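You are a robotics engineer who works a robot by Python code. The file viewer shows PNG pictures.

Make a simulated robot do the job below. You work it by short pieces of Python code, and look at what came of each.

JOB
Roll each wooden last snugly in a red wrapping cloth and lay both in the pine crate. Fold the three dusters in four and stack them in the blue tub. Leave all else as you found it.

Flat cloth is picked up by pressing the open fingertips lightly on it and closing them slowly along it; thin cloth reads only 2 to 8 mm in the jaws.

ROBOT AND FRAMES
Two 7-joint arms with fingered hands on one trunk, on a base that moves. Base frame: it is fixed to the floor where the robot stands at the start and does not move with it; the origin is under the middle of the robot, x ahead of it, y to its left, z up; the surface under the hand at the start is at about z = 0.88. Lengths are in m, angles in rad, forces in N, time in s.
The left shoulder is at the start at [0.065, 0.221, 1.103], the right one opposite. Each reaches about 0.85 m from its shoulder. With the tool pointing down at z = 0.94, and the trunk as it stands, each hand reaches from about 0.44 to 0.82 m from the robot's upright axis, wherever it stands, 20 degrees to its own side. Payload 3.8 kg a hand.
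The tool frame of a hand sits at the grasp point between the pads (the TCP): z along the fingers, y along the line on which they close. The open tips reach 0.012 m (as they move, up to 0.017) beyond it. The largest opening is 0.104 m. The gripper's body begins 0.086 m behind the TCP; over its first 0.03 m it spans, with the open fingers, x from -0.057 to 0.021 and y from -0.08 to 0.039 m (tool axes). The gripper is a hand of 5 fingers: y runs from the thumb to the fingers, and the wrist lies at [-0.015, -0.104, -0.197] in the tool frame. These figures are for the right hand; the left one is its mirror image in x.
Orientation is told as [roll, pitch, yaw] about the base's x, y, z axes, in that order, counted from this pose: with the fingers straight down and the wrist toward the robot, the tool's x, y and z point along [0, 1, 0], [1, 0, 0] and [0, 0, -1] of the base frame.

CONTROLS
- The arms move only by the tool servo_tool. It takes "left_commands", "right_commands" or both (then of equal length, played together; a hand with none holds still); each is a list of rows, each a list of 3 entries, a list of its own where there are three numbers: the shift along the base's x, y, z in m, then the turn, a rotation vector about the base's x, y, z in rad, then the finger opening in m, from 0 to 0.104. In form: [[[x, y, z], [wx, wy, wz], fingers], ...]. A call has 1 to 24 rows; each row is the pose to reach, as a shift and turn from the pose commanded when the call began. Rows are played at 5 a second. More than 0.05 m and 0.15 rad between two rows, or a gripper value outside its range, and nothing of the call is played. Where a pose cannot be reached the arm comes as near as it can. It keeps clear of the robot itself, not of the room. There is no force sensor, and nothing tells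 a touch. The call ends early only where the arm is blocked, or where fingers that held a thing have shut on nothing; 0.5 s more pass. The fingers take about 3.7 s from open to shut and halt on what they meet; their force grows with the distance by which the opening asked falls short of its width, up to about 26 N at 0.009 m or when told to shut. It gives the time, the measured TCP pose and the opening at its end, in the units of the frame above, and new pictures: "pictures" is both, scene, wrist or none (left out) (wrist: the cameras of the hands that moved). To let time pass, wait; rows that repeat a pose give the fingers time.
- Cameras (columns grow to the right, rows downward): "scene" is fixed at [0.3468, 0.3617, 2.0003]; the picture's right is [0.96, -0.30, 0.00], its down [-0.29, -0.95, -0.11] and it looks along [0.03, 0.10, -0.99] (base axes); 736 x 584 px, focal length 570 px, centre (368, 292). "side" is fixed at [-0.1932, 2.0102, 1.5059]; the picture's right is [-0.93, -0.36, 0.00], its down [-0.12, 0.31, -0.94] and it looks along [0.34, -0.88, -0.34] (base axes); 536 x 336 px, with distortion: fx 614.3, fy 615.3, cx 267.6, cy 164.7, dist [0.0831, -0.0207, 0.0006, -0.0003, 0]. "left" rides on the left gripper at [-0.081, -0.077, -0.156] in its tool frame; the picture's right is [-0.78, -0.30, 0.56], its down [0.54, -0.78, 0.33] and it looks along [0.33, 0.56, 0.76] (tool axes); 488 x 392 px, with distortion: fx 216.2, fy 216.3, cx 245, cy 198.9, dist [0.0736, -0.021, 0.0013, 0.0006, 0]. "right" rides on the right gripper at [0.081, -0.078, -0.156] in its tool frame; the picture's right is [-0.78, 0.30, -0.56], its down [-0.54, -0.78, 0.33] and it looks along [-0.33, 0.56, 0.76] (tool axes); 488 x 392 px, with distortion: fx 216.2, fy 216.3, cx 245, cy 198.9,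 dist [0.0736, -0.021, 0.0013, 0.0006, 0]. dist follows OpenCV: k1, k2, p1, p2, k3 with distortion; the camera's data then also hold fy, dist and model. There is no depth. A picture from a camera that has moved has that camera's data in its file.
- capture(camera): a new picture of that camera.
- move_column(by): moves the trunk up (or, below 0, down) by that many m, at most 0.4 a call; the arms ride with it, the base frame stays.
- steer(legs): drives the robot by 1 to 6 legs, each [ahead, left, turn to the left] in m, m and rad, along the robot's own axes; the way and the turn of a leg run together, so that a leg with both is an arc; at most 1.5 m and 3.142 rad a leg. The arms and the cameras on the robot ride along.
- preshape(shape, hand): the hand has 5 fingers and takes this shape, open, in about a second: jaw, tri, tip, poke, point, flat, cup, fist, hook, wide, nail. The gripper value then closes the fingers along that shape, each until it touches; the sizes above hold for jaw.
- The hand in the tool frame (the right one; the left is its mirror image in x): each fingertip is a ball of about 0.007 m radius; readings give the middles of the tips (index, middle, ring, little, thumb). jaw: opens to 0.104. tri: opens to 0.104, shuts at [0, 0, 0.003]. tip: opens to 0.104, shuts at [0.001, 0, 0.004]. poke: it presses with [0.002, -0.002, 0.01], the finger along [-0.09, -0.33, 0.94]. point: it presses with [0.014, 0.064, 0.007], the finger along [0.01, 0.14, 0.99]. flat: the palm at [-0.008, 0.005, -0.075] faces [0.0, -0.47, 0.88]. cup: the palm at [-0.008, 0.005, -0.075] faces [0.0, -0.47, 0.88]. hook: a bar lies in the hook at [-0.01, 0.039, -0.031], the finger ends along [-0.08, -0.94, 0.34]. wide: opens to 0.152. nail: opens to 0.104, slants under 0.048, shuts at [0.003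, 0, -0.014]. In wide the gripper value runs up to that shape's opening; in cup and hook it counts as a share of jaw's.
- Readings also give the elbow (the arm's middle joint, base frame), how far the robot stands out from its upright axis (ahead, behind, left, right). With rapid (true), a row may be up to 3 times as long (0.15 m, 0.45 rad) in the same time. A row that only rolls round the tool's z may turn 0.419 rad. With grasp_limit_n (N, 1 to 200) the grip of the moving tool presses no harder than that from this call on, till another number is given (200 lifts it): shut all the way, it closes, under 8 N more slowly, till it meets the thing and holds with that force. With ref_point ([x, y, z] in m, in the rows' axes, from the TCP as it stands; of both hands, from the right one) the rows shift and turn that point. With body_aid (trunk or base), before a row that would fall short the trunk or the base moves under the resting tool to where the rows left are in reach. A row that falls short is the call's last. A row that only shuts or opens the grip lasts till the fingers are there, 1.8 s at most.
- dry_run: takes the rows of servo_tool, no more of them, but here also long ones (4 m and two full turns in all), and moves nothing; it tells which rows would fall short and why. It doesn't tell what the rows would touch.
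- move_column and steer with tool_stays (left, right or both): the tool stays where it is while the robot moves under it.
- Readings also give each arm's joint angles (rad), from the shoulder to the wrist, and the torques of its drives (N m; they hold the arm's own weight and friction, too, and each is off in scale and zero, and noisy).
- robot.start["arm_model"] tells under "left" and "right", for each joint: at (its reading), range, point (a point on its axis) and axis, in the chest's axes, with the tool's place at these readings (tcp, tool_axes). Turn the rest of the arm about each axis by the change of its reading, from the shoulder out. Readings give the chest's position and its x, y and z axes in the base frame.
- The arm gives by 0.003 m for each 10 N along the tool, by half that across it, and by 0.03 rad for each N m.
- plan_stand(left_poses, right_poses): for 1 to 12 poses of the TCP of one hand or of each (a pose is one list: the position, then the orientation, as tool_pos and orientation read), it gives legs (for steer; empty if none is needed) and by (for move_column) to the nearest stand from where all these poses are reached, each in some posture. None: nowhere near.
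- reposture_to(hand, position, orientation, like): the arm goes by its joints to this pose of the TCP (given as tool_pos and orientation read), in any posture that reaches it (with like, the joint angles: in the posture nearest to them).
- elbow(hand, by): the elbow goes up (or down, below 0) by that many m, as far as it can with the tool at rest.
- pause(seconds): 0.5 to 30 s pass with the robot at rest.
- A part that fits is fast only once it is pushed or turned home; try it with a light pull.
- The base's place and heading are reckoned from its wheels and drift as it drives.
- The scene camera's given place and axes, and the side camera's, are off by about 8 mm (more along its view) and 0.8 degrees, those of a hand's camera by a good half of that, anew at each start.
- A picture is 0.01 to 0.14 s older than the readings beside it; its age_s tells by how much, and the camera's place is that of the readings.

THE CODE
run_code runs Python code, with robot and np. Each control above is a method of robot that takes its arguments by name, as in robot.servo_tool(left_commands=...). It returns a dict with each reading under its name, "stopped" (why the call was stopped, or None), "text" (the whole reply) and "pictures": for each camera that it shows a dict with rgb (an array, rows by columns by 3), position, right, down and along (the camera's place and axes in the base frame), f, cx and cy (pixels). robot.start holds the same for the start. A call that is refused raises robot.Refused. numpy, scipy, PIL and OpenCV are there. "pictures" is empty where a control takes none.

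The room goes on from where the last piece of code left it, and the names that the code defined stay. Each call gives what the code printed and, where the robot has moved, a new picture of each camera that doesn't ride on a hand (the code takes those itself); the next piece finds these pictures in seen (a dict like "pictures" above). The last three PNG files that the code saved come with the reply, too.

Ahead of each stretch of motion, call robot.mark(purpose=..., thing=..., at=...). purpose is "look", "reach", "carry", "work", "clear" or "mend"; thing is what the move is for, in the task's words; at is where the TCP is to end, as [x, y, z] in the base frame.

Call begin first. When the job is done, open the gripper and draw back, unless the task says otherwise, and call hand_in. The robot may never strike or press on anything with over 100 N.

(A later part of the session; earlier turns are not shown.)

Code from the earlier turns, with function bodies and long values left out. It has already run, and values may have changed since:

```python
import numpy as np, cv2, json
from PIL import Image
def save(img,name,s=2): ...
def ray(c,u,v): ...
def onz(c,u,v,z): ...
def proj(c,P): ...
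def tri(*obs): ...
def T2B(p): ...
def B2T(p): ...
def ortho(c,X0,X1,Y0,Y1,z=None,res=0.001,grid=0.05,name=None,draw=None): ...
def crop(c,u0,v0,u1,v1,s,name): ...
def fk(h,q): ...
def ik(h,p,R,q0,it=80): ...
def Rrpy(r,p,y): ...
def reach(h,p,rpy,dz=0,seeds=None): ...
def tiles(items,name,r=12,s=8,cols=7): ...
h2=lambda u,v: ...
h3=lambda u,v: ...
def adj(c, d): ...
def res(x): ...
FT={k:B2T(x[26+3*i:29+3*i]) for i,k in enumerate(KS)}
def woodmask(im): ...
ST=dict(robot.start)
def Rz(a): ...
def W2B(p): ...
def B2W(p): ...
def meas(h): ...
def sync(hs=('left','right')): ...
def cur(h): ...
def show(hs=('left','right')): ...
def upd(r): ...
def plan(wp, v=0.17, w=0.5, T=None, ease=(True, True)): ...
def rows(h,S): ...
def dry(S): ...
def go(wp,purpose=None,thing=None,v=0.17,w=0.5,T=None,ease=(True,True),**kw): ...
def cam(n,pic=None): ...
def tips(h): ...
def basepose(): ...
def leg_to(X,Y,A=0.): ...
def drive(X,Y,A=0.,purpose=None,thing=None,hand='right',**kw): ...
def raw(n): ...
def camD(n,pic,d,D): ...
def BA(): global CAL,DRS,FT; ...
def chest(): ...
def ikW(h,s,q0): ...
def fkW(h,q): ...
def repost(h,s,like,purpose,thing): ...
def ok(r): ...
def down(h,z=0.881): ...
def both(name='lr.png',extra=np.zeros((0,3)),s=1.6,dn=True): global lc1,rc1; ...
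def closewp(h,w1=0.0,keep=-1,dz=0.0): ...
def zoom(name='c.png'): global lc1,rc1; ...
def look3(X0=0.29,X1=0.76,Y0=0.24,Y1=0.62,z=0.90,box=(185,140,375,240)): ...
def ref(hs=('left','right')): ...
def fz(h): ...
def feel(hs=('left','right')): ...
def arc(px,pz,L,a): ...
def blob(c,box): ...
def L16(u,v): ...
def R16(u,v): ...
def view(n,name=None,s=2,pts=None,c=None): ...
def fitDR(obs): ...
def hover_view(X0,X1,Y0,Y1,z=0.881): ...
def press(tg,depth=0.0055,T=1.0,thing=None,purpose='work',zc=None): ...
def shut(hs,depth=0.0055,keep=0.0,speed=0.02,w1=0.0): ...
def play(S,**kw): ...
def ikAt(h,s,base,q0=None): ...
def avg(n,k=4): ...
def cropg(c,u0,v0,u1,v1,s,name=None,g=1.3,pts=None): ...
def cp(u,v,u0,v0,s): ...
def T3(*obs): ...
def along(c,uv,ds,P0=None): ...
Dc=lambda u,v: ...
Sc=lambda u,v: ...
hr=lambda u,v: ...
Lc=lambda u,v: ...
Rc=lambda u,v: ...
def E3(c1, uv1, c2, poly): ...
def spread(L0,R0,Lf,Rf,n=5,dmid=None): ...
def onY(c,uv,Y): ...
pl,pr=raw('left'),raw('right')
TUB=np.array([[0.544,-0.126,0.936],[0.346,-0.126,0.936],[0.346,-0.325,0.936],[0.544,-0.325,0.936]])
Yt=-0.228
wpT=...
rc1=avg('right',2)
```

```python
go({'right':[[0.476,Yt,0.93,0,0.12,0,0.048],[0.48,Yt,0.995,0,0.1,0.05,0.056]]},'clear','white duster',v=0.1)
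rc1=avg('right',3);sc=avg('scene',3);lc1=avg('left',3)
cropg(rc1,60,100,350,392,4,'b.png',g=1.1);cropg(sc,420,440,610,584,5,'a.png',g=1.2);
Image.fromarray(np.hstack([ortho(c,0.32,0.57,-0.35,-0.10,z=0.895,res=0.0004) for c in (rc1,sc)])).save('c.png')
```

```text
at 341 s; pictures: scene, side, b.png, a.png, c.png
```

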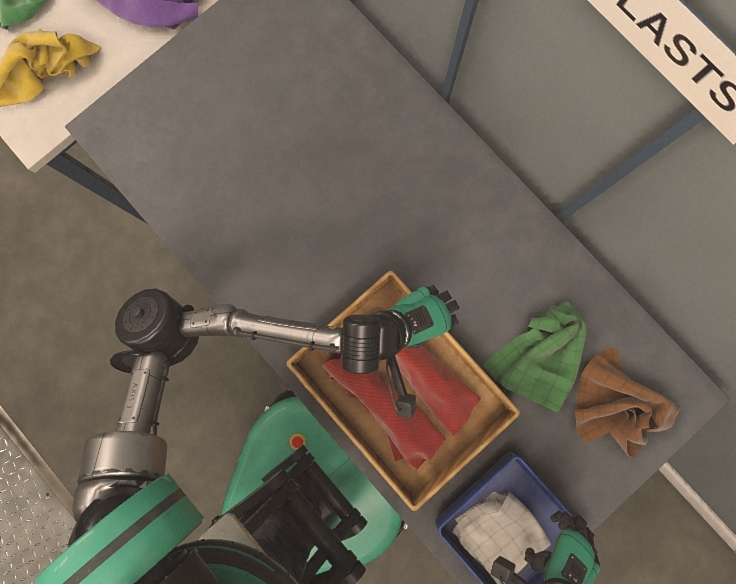

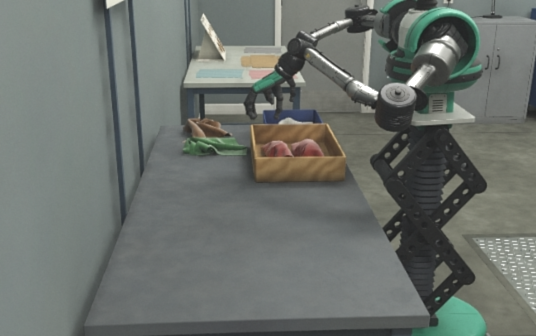

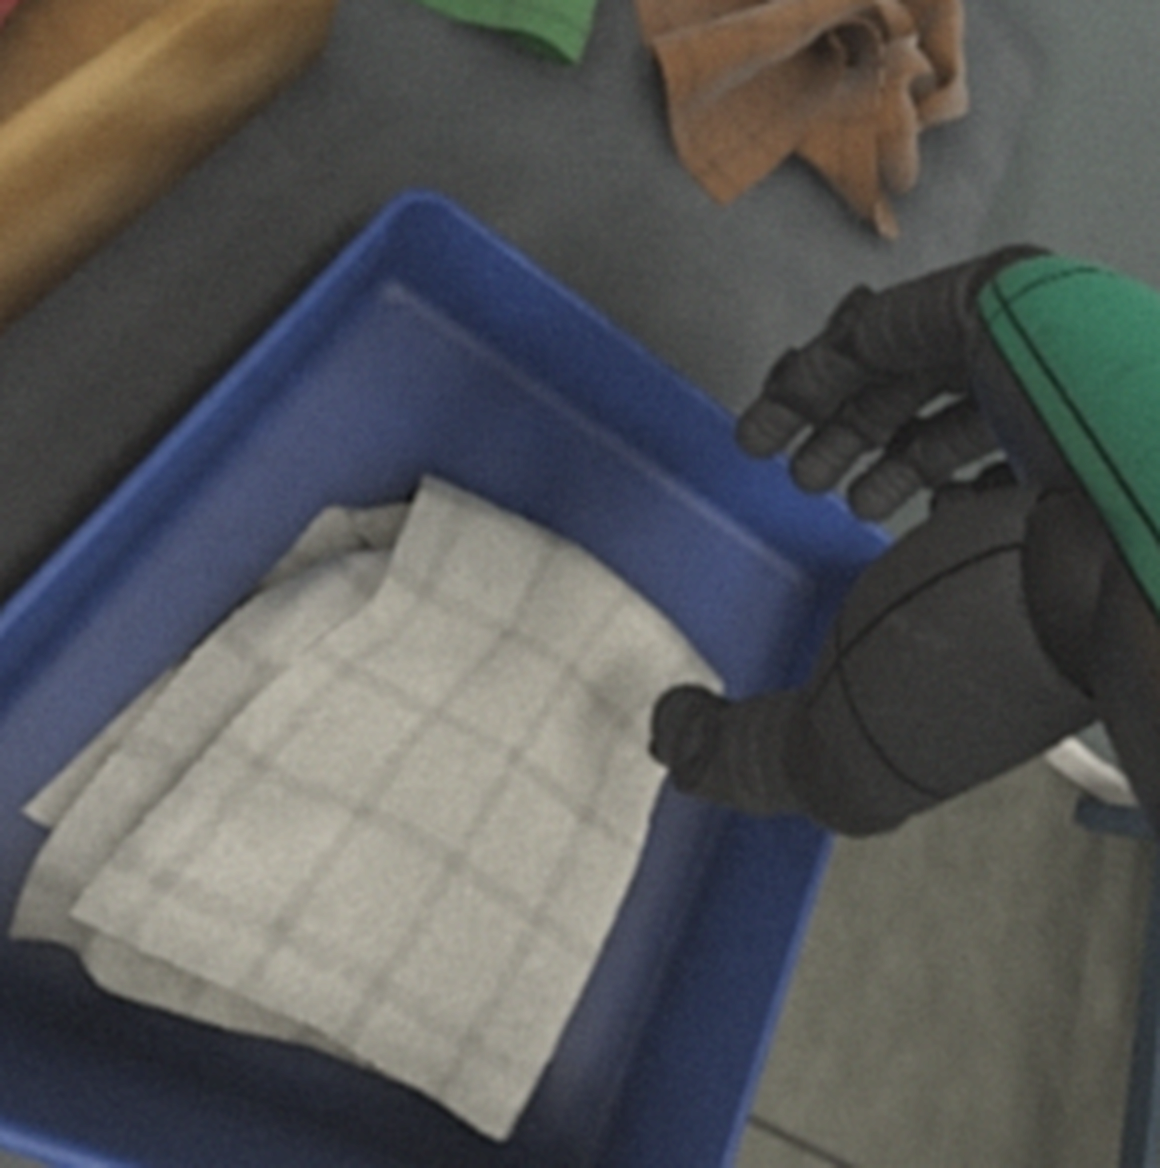

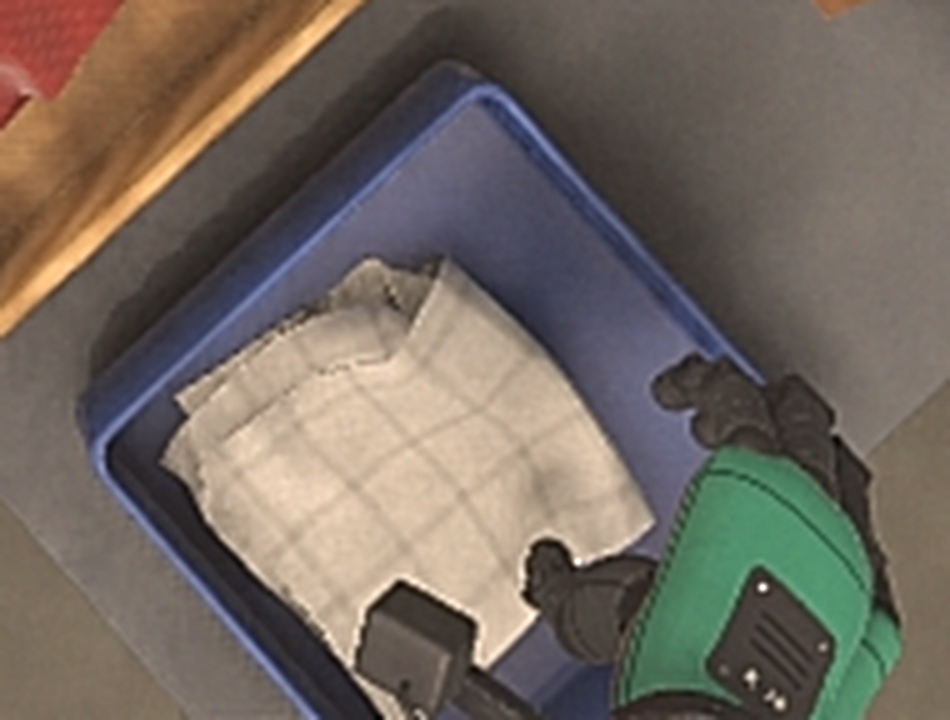

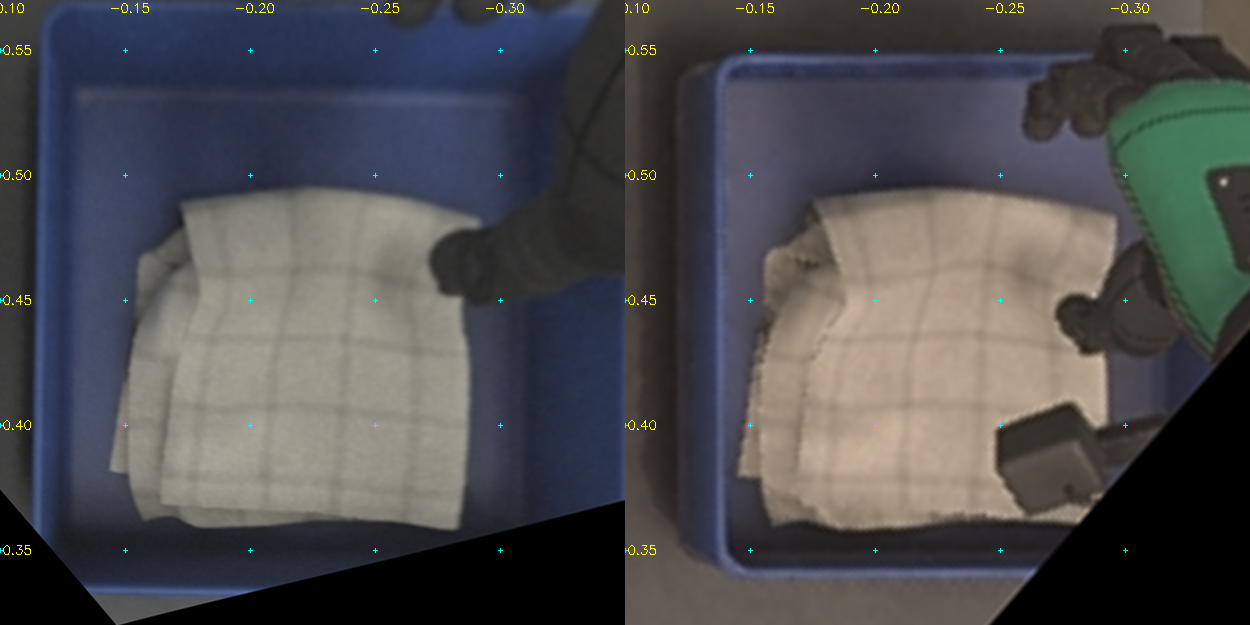

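```python
go({'right':[[0.54,-0.21,1.0,0,0.05,0.1,0.06],[0.63,-0.17,0.985,0,-0.03,0.1,0.06]],'left':[[0.60,0.13,1.035,0,0,-0.4,0.05],[0.64,0.09,1.015,0,-0.03,-0.55,0.05]]},'reach','green duster',v=0.13)
show();lc1=avg('left',3);rc1=avg('right',3);sc=avg('scene',3)
cropg(lc1,230,30,488,260,5,'a.png');cropg(rc1,60,60,330,300,5,'b.png');
Image.fromarray(np.hstack([ortho(c,0.58,0.87,-0.18,0.08,z=0.884,res=0.0005) for c in (lc1,rc1,sc)])).save('c.png')
```

```text
t 343.3 stopped None base [0.0408, 0.0231, 0.425] chest [0.0264, 0.0174, 1.2547]
left [ 0.641   0.0883  1.0156  0.     -0.03   -0.5472] cmd [ 0.64   0.09   1.015  0.    -0.03  -0.55   0.05 ] w 0.0494 
   q [1.028, 0.545, -0.874, 1.562, 0.892, -1.225, 0.23] tau [16.45, 1.22, 6.75, 4.2, -0.19, 0.78, 0.11] elb [0.3092 0.3619 1.123 ]
right [ 0.6301 -0.1717  0.9849 -0.001  -0.026   0.0998] cmd [ 0.63  -0.17   0.985  0.    -0.03   0.1    0.06 ] w 0.0591 
   q [1.592, 0.85, -1.742, 1.682, 0.991, -0.92, 0.948] tau [16.28, 0.43, 7.6, 0.64, -0.65, 0.75, -0.05] elb [ 0.2807 -0.4116  1.242 ]
at 343 s; pictures: scene, side, a.png, b.png, c.png
```

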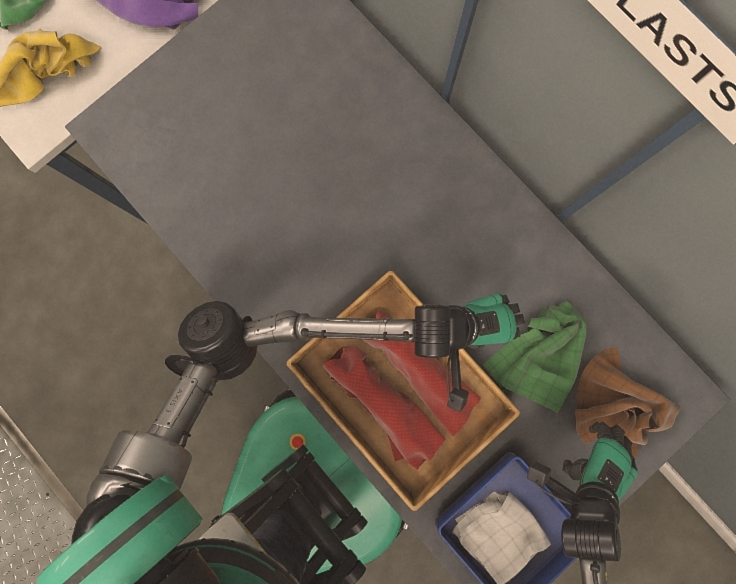

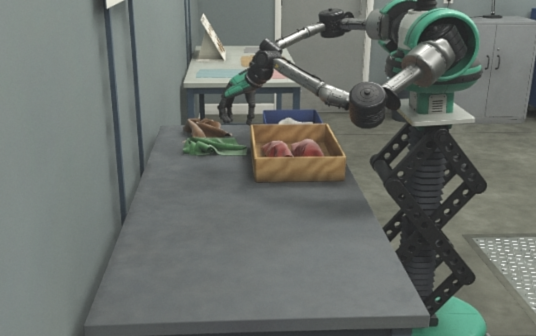

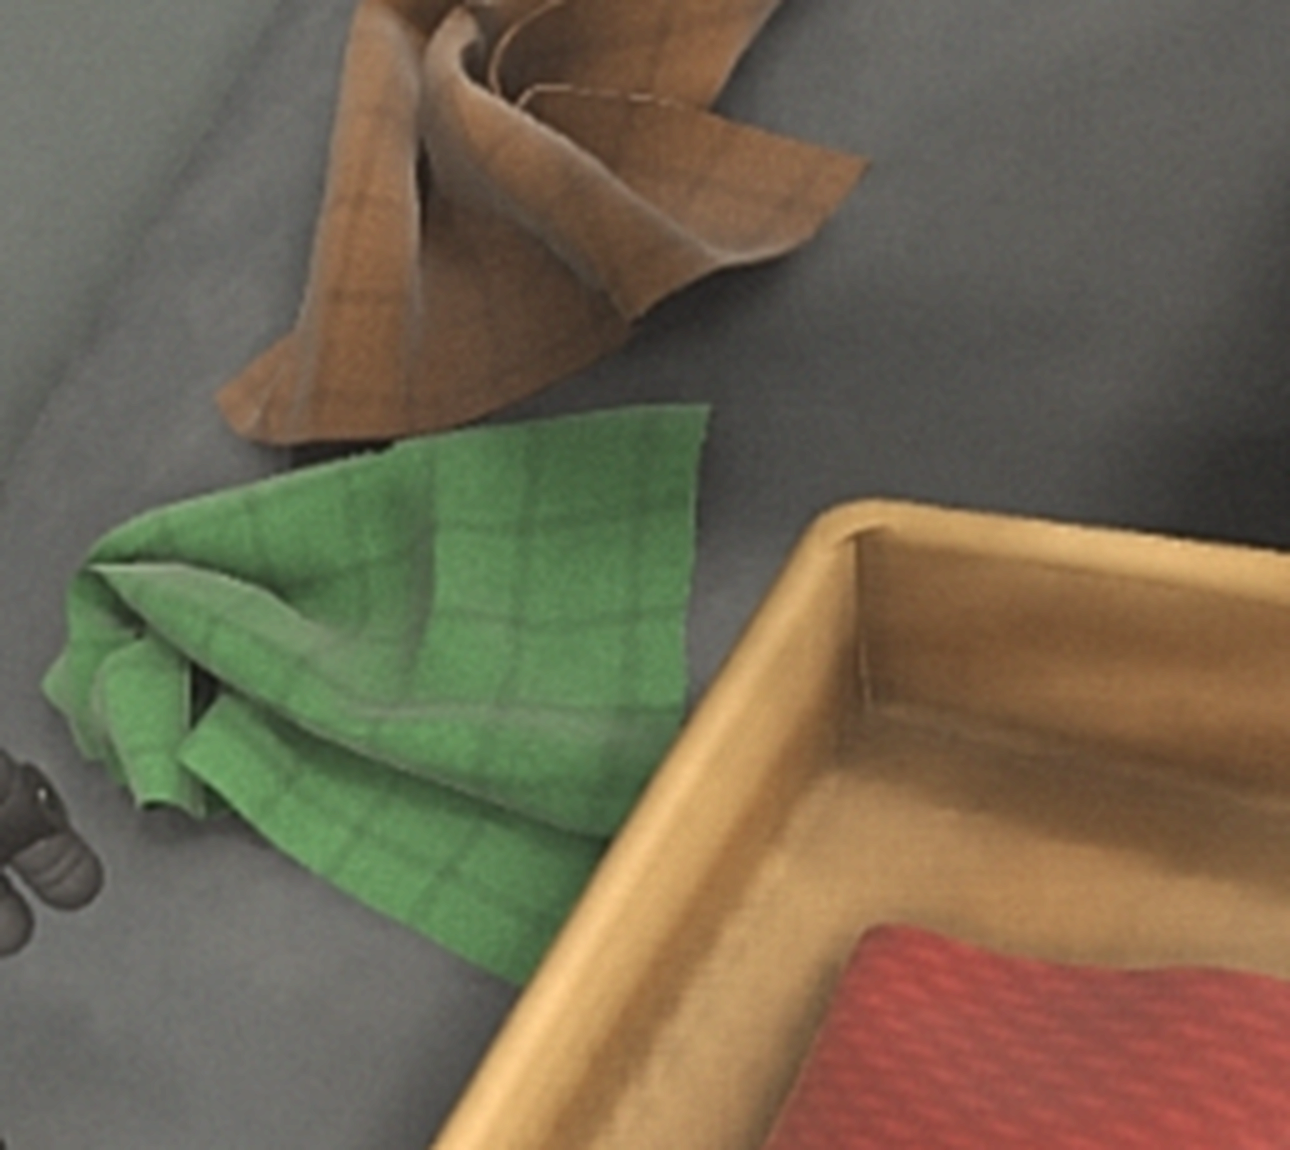

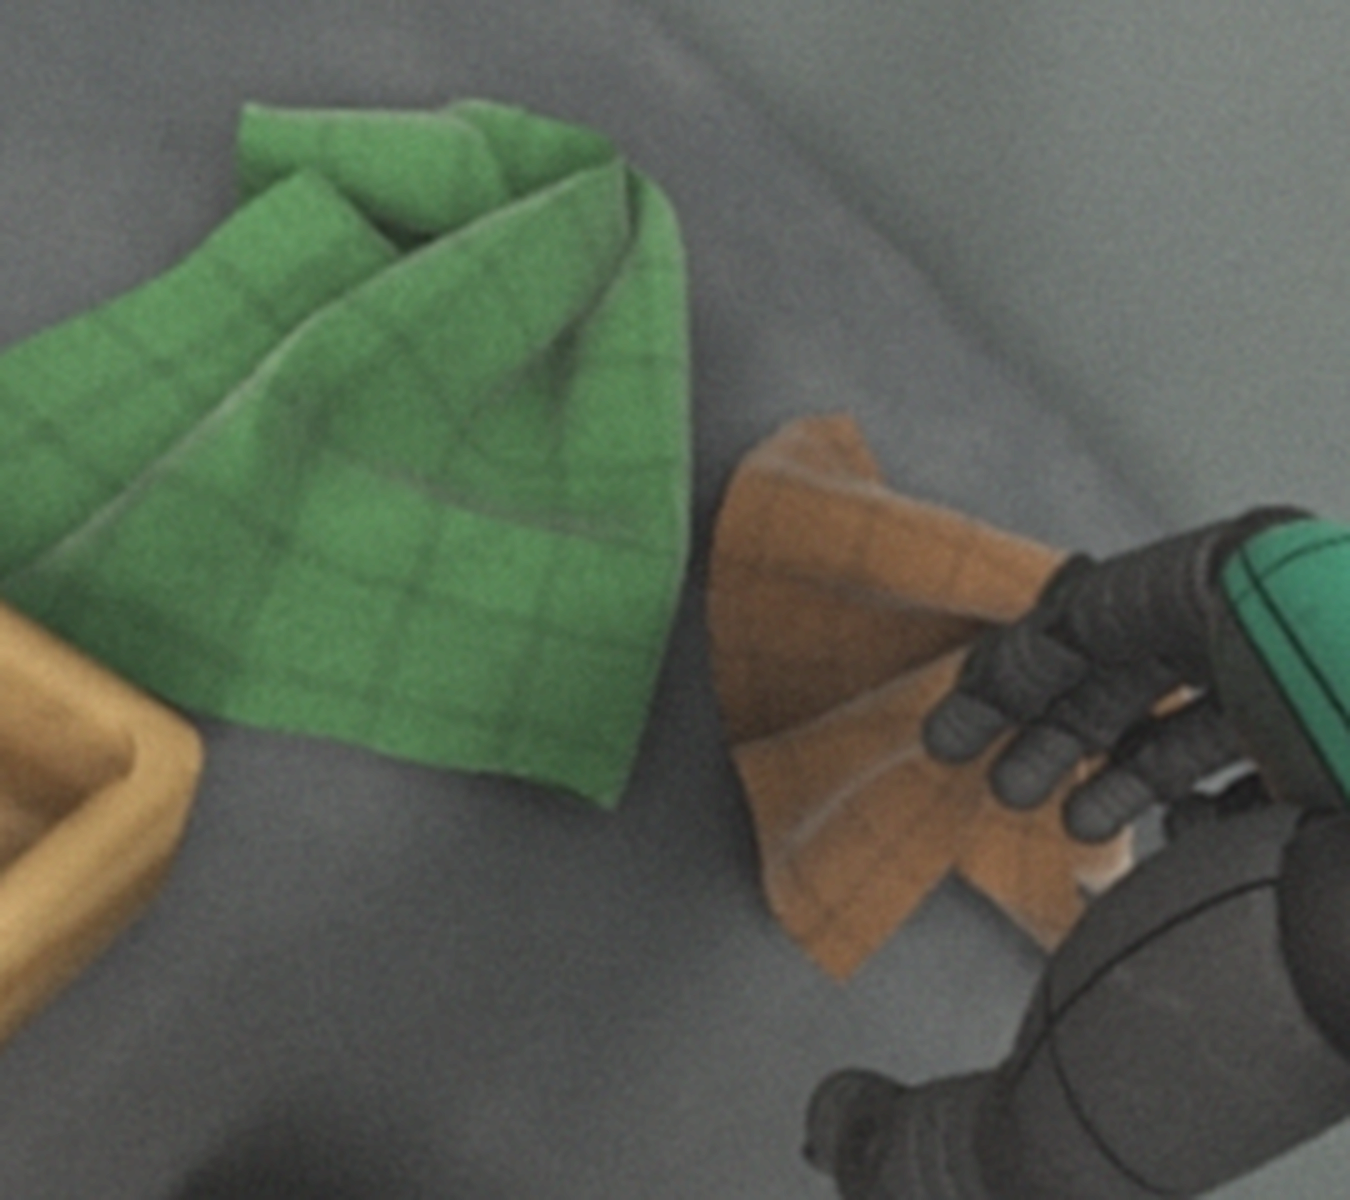

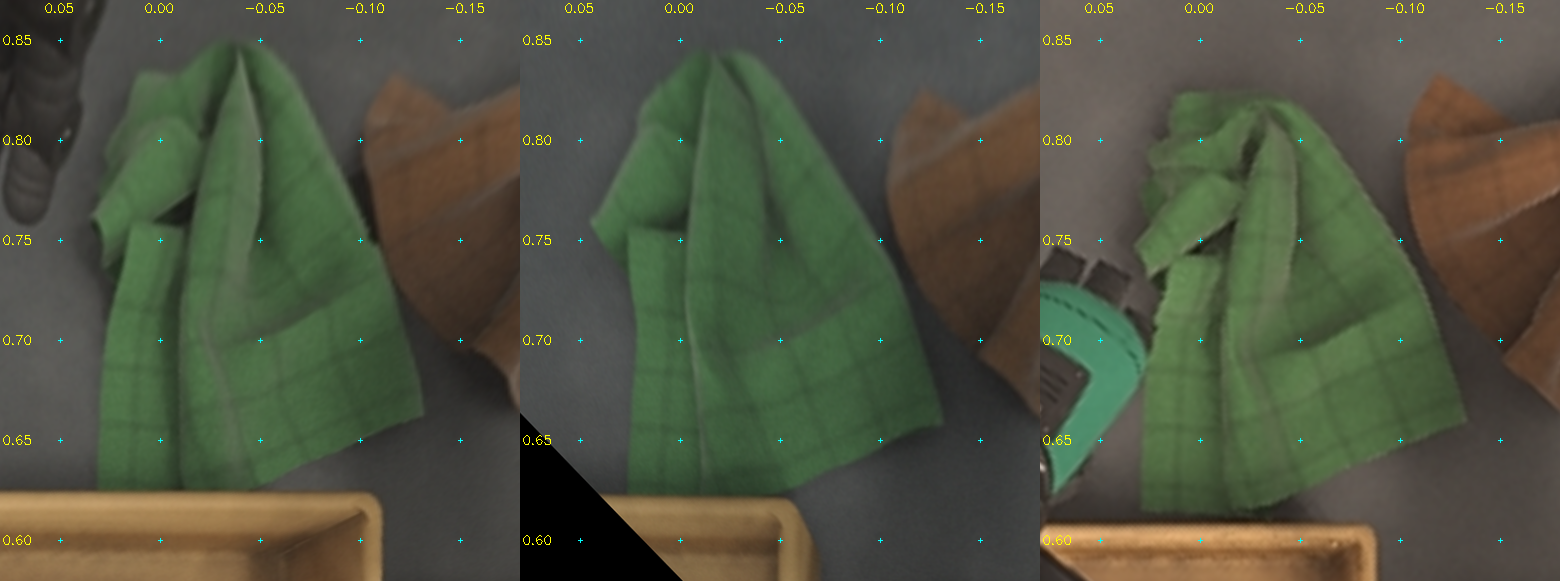

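```python
Lc=lambda u,v:(lc1,cp(u,v,230,30,5));Rc=lambda u,v:(rc1,cp(u,v,60,60,5))
cropg(sc,478,290,600,420,9,'c.png',g=1.4);sd=avg('side',3);cropg(sd,175,110,260,165,12,'a.png',g=1.3)
for n,obs in dict(G=[Lc(712,405),Rc(613,808)],kink=[Lc(432,437),Rc(688,556)],l1=[Lc(655,405),Rc(632,738)],l2=[Lc(530,420),Rc(668,640)],n1=[Lc(696,505),Rc(505,772)],n2=[Lc(688,612),Rc(372,748)],peak=[Lc(92,568),Rc(620,160)],brown=[Lc(872,161),Rc(840,985)],brown2=[Lc(215,402),Rc(850,417)],bk=[Lc(635,322),Rc(738,755)],gl=[Lc(180,755),Rc(310,172)]).items(): print(n,*T3(*obs))
```

```text
G [ 0.6604 -0.1313  0.8839] [0.0016 0.0016]
kink [ 0.7304 -0.1075  0.891 ] [0.0006 0.0006]
l1 [ 0.672  -0.124   0.8932] [0.0004 0.0004]
l2 [ 0.7036 -0.1168  0.8911] [0.0002 0.0002]
n1 [ 0.6531 -0.1057  0.8788] [0.0005 0.0005]
n2 [ 0.6426 -0.0793  0.8722] [0.0004 0.0004]
peak [ 0.8047 -0.0267  0.9168] [0.001 0.001]
brown [ 0.6603 -0.2107  0.8777] [0.0024 0.0024]
brown2 [ 0.846  -0.1234  0.8675] [0.0022 0.0022]
bk [ 0.6898 -0.1497  0.8908] [0.0014 0.0014]
gl [0.7415 0.0165 0.9023] [0.0011 0.0011]
at 343 s; pictures: c.png, a.png
```

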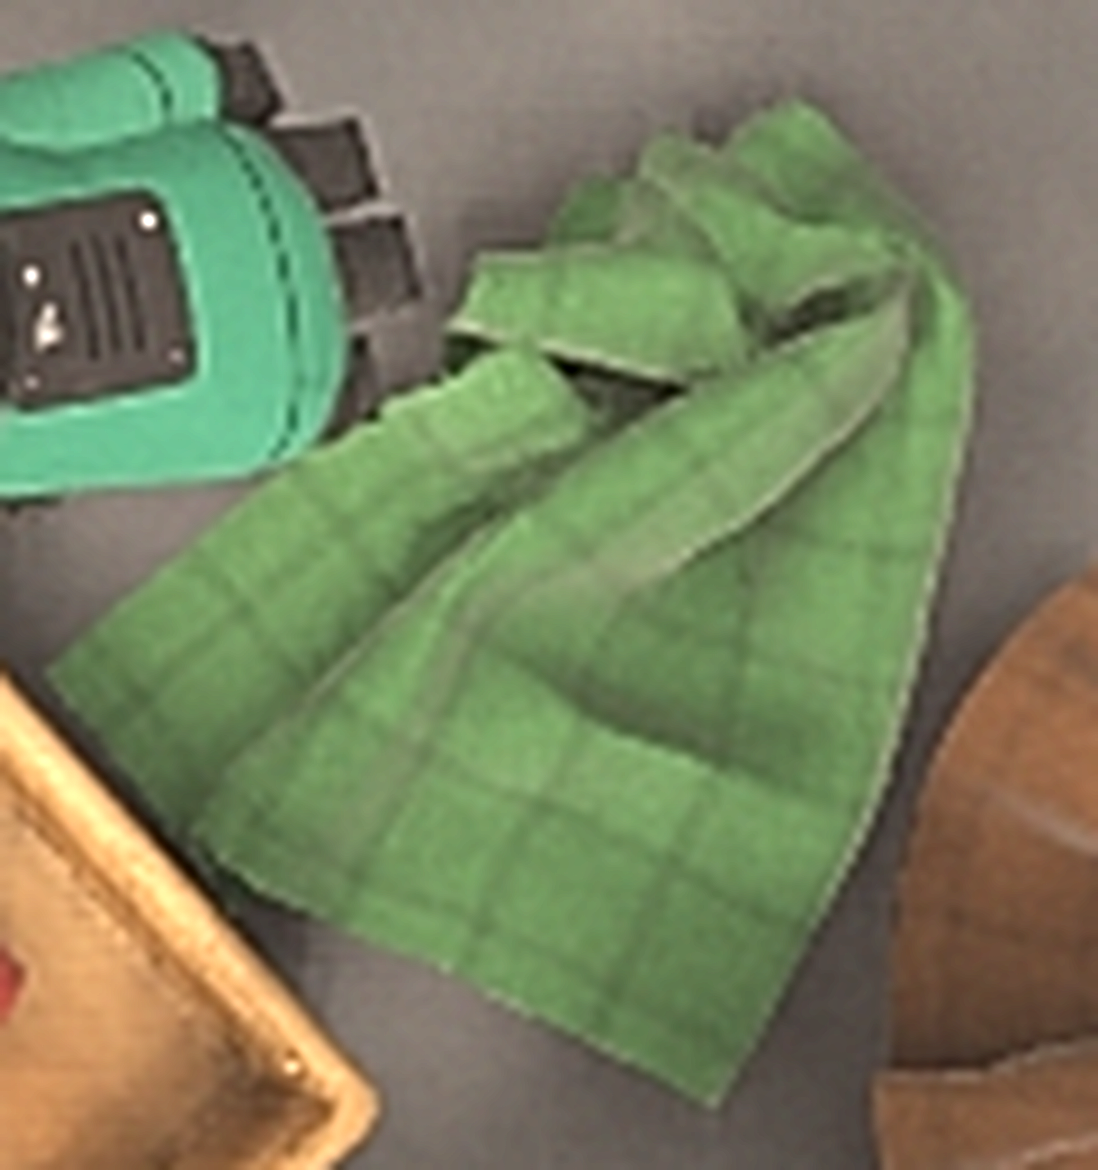

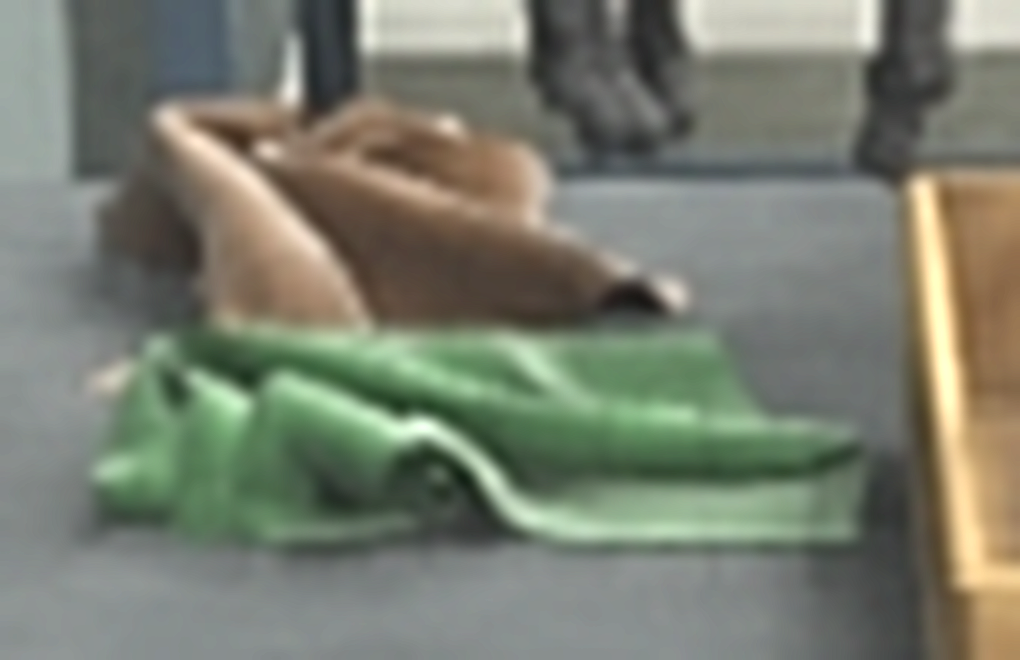

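```python
S=plan({'right':[[0.665,-0.135,0.975,0,-0.02,-0.7,0.042],[0.679,-0.118,0.925,0,-0.01,-1.18,0.035]],'left':[[0.625,0.125,1.02,0,-0.03,-0.55],[0.62,0.14,1.02,0,-0.03,-0.55]]},v=0.12,w=0.6)
r=dry(S)
if 'every row' in r['text']:
    robot.mark(purpose='reach',thing='green duster',at=W2B([0.679,-0.118,0.893]).tolist());play(S)
    show();print(tips('right'));both('b.png',s=2,dn=True)
    Image.fromarray(np.hstack([ortho(rc1,0.60,0.78,-0.20,-0.02,z=z,res=0.0003,draw=tips('right')) for z in (0.882,0.894)])).save('a.png')
```

```text
DRY 12 every row is in reach
left fingertips at the last pose, as now bent (base frame): [[0.532, 0.372, 1.018], [0.534, 0.389, 1.018], [0.536, 0.406, 1.022], [0.539, 0.42, 1.034], [0.468, 0.385, 1.017]]
right fingertips at the last pose, as now bent (base frame): [[0.696, 0.154, 0.921], [0.685, 0.141, 0.921], [0.674, 0.128, 0.924], [0.665, 0.116, 0.937], [0.637, 0.199, 0.921]]
t 346.4 stopped None base [0.0408, 0.0231, 0.425] chest [0.0262, 0.017, 1.2552]
left [ 0.6202  0.1377  1.0202  0.002  -0.03   -0.5472] cmd [ 0.62  0.14  1.02  0.   -0.03 -0.55  0.05] w 0.0494 
   q [0.958, 0.698, -0.81, 1.689, 0.965, -1.227, 0.197] tau [16.04, 1.68, 7.18, 3.25, -0.12, 0.71, 0.04] elb [0.2833 0.4021 1.125 ]
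right [ 0.6791 -0.1196  0.9247  0.     -0.009  -1.1842] cmd [ 0.679 -0.118  0.925  0.    -0.01  -1.18   0.035] w 0.0362 
   q [1.414, 0.073, -1.649, 0.757, 0.876, -1.576, 1.93] tau [20.16, -0.78, 3.68, 0.47, -0.86, -0.01, -0.12] elb [ 0.3573 -0.2054  1.1919]
[[ 0.6941 -0.1405  0.921 ]
 [ 0.6786 -0.1465  0.9207]
 [ 0.6623 -0.1532  0.9231]
 [ 0.6504 -0.1616  0.9375]
 [ 0.6702 -0.0961  0.9215]]
at 346 s; pictures: scene, side, b.png, a.png
```

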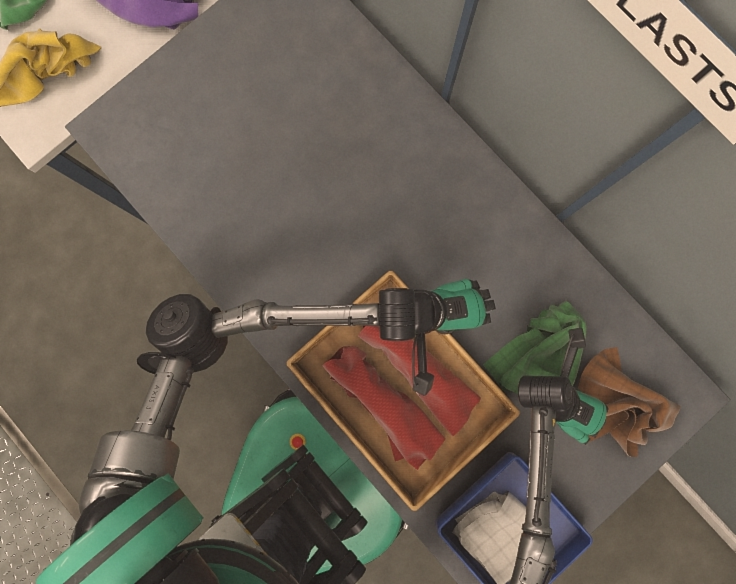

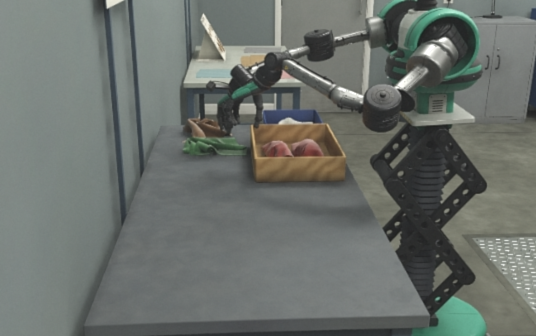

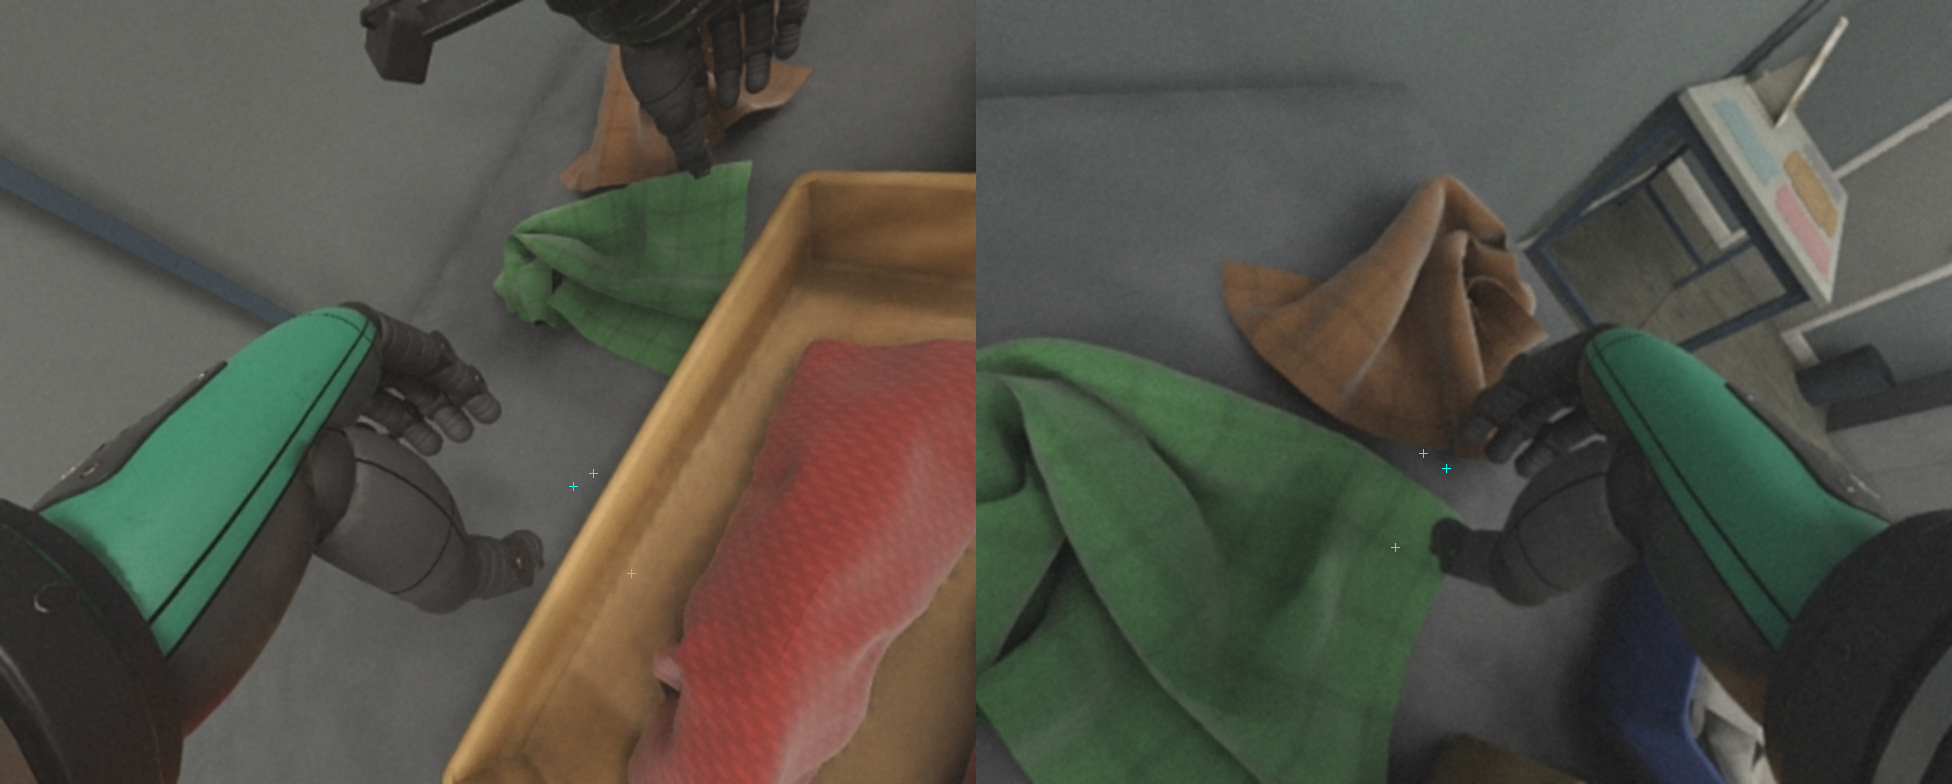

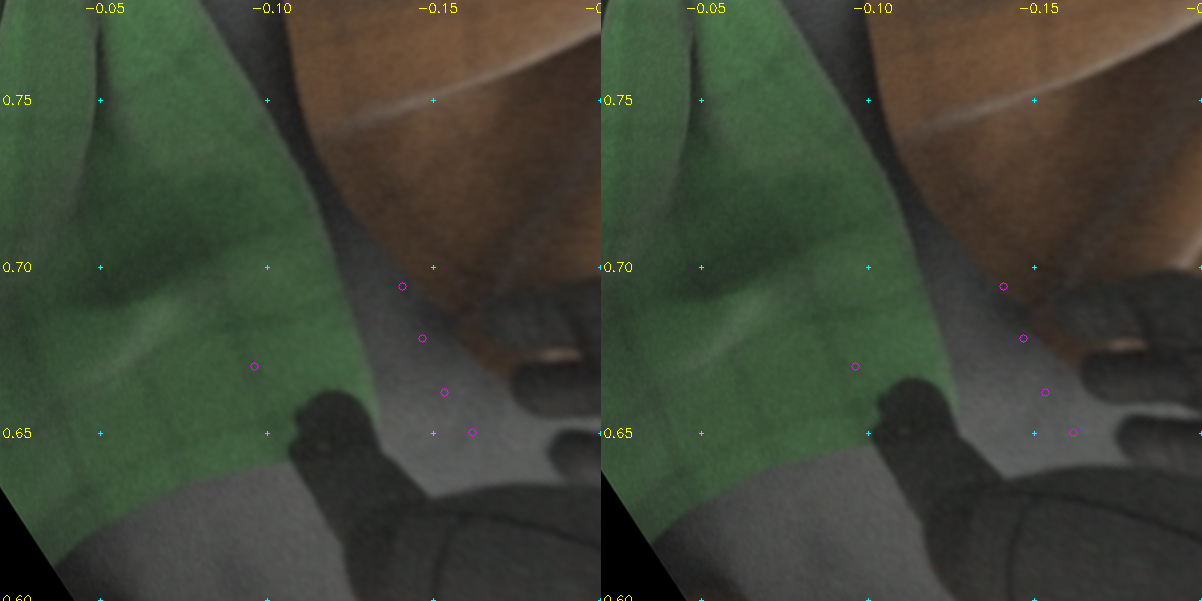

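```python
ref(['right'])
go({'right':[[0.675,-0.1115,0.91],[0.674,-0.111,0.8905]]},'reach','green duster',T=[0.5,0.7]);feel(['right'])
a=cropg(cam('right'),170,170,330,320,5,g=1.6)
c=cur('right');yv=np.array([np.cos(c[5]),np.sin(c[5])]);p=c[:2]-0.008*yv
go({'right':[[p[0],p[1],0.8905,None,None,None,0.013]]},'work','green duster',T=[1.4]);feel(['right'])
Image.fromarray(np.hstack([a,cropg(cam('right'),170,170,330,320,5,g=1.6)])).save('b.png');cropg(cam('left'),280,20,440,170,6,'a.png',g=1.5);
```

```text
right z 0.8911 err mm [ 0.2 -1.1  0.6  2.   1.  -3.2] w 0.0365 Fz 2.6 tipz [0.8874 0.8871 0.8879] y [ 0.025   0.0247 -0.0251]
right z 0.8906 err mm [ 0.4 -1.5  0.1  2.   1.  -3.2] w 0.0127 Fz 2.1 tipz [0.8875 0.8882 0.8919] y [ 0.0123  0.0118 -0.0031]
at 351 s; pictures: scene, side, b.png, a.png
```

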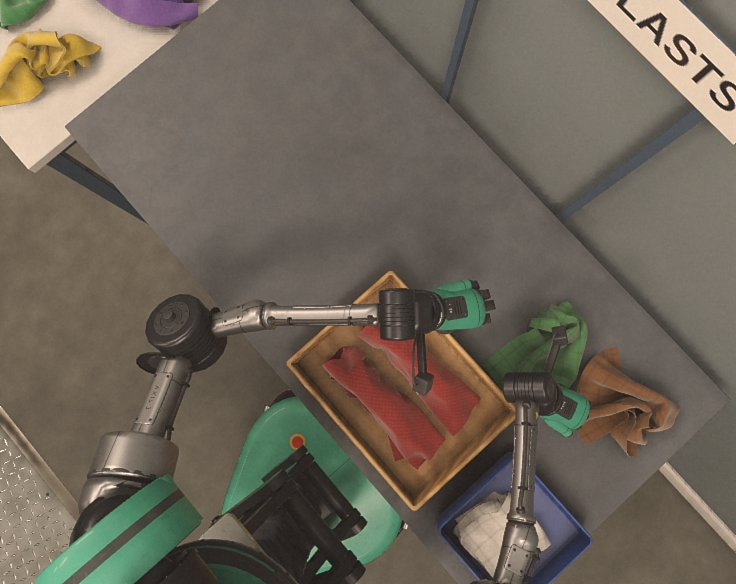

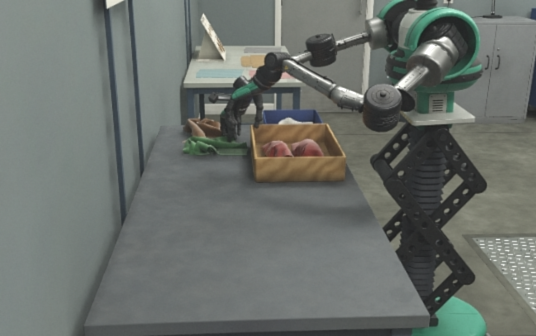

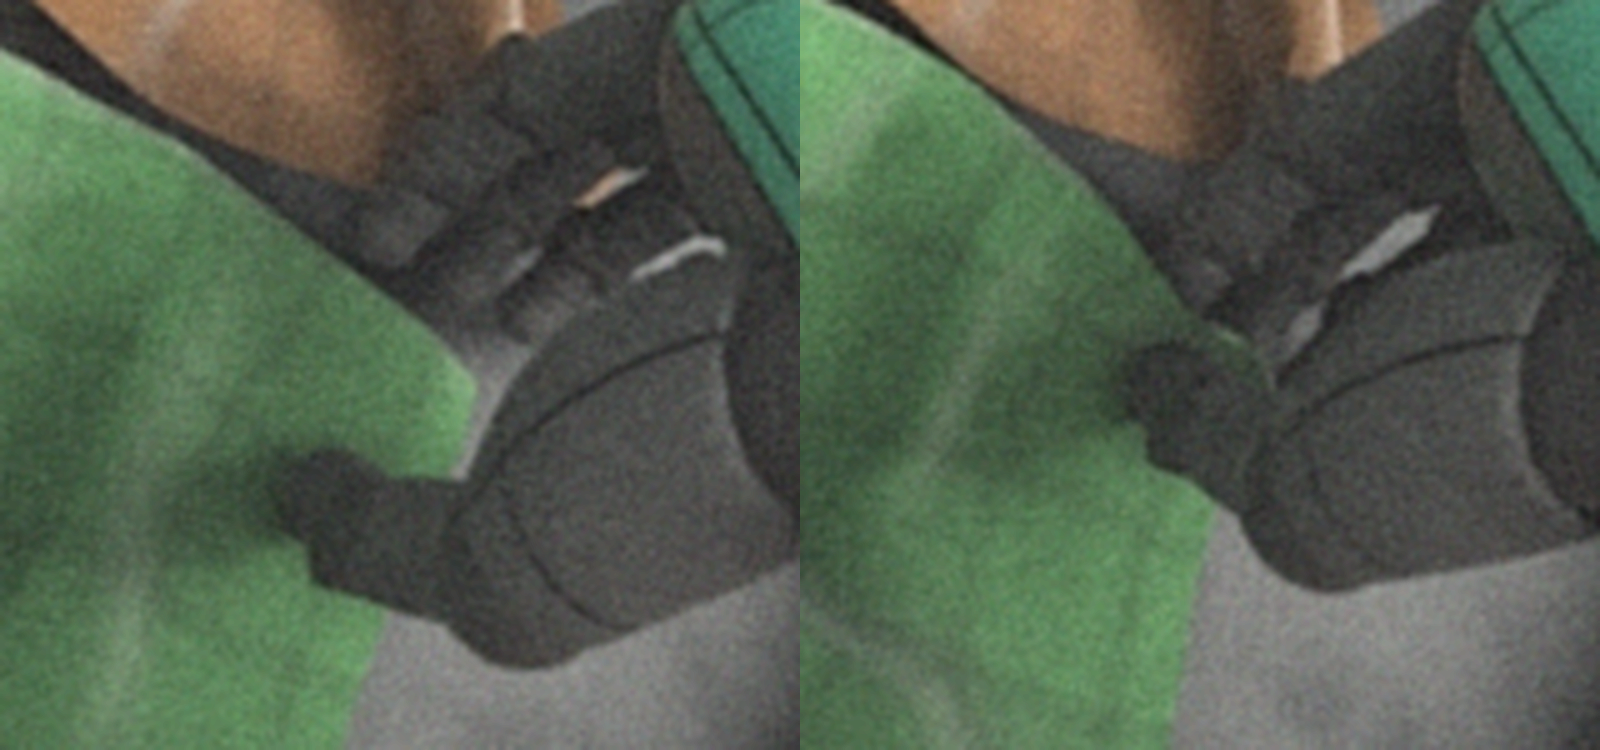

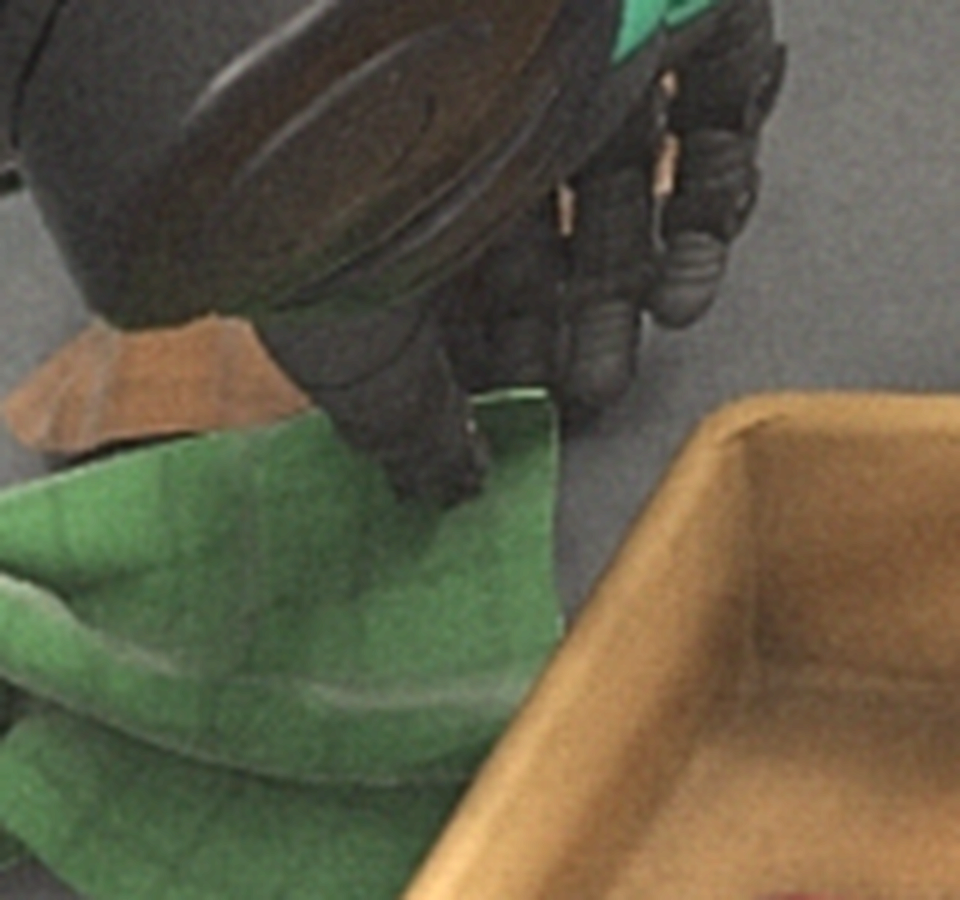

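```python
c=cur('right');p=c[:2]-0.003*yv
go({'right':[[p[0],p[1],0.891,None,None,None,0.0]]},'work','green duster',T=[0.8]);print(ST['right_width'])
go({'right':[[p[0]+0.002,p[1],0.92],[0.68,-0.09,0.99,0,-0.08,-1.05]]},'carry','green duster',v=0.1,ease=(True,False))
show();both('b.png',s=2,dn=False)
```

```text
0.0046
t 353.7 stopped None base [0.0408, 0.0231, 0.425] chest [0.0256, 0.0173, 1.2572]
left [ 0.6202  0.1381  1.0203  0.002  -0.031  -0.5472] cmd [ 0.62  0.14  1.02  0.   -0.03 -0.55  0.05] w 0.0494 
   q [0.955, 0.698, -0.812, 1.688, 0.963, -1.222, 0.195] tau [15.43, 1.92, 7.34, 3.57, -0.14, 0.75, 0.04] elb [0.282  0.4016 1.1261]
right [ 0.6801 -0.0917  0.9902  0.     -0.081  -1.0532] cmd [ 0.68 -0.09  0.99  0.   -0.08 -1.05  0.  ] w 0.0008 
   q [1.527, 0.086, -1.679, 0.909, 0.881, -1.649, 1.885] tau [19.92, -0.41, 4.23, -0.3, -0.75, -0.12, -0.1] elb [ 0.3614 -0.2083  1.226 ]
at 354 s; pictures: scene, side, b.png
```

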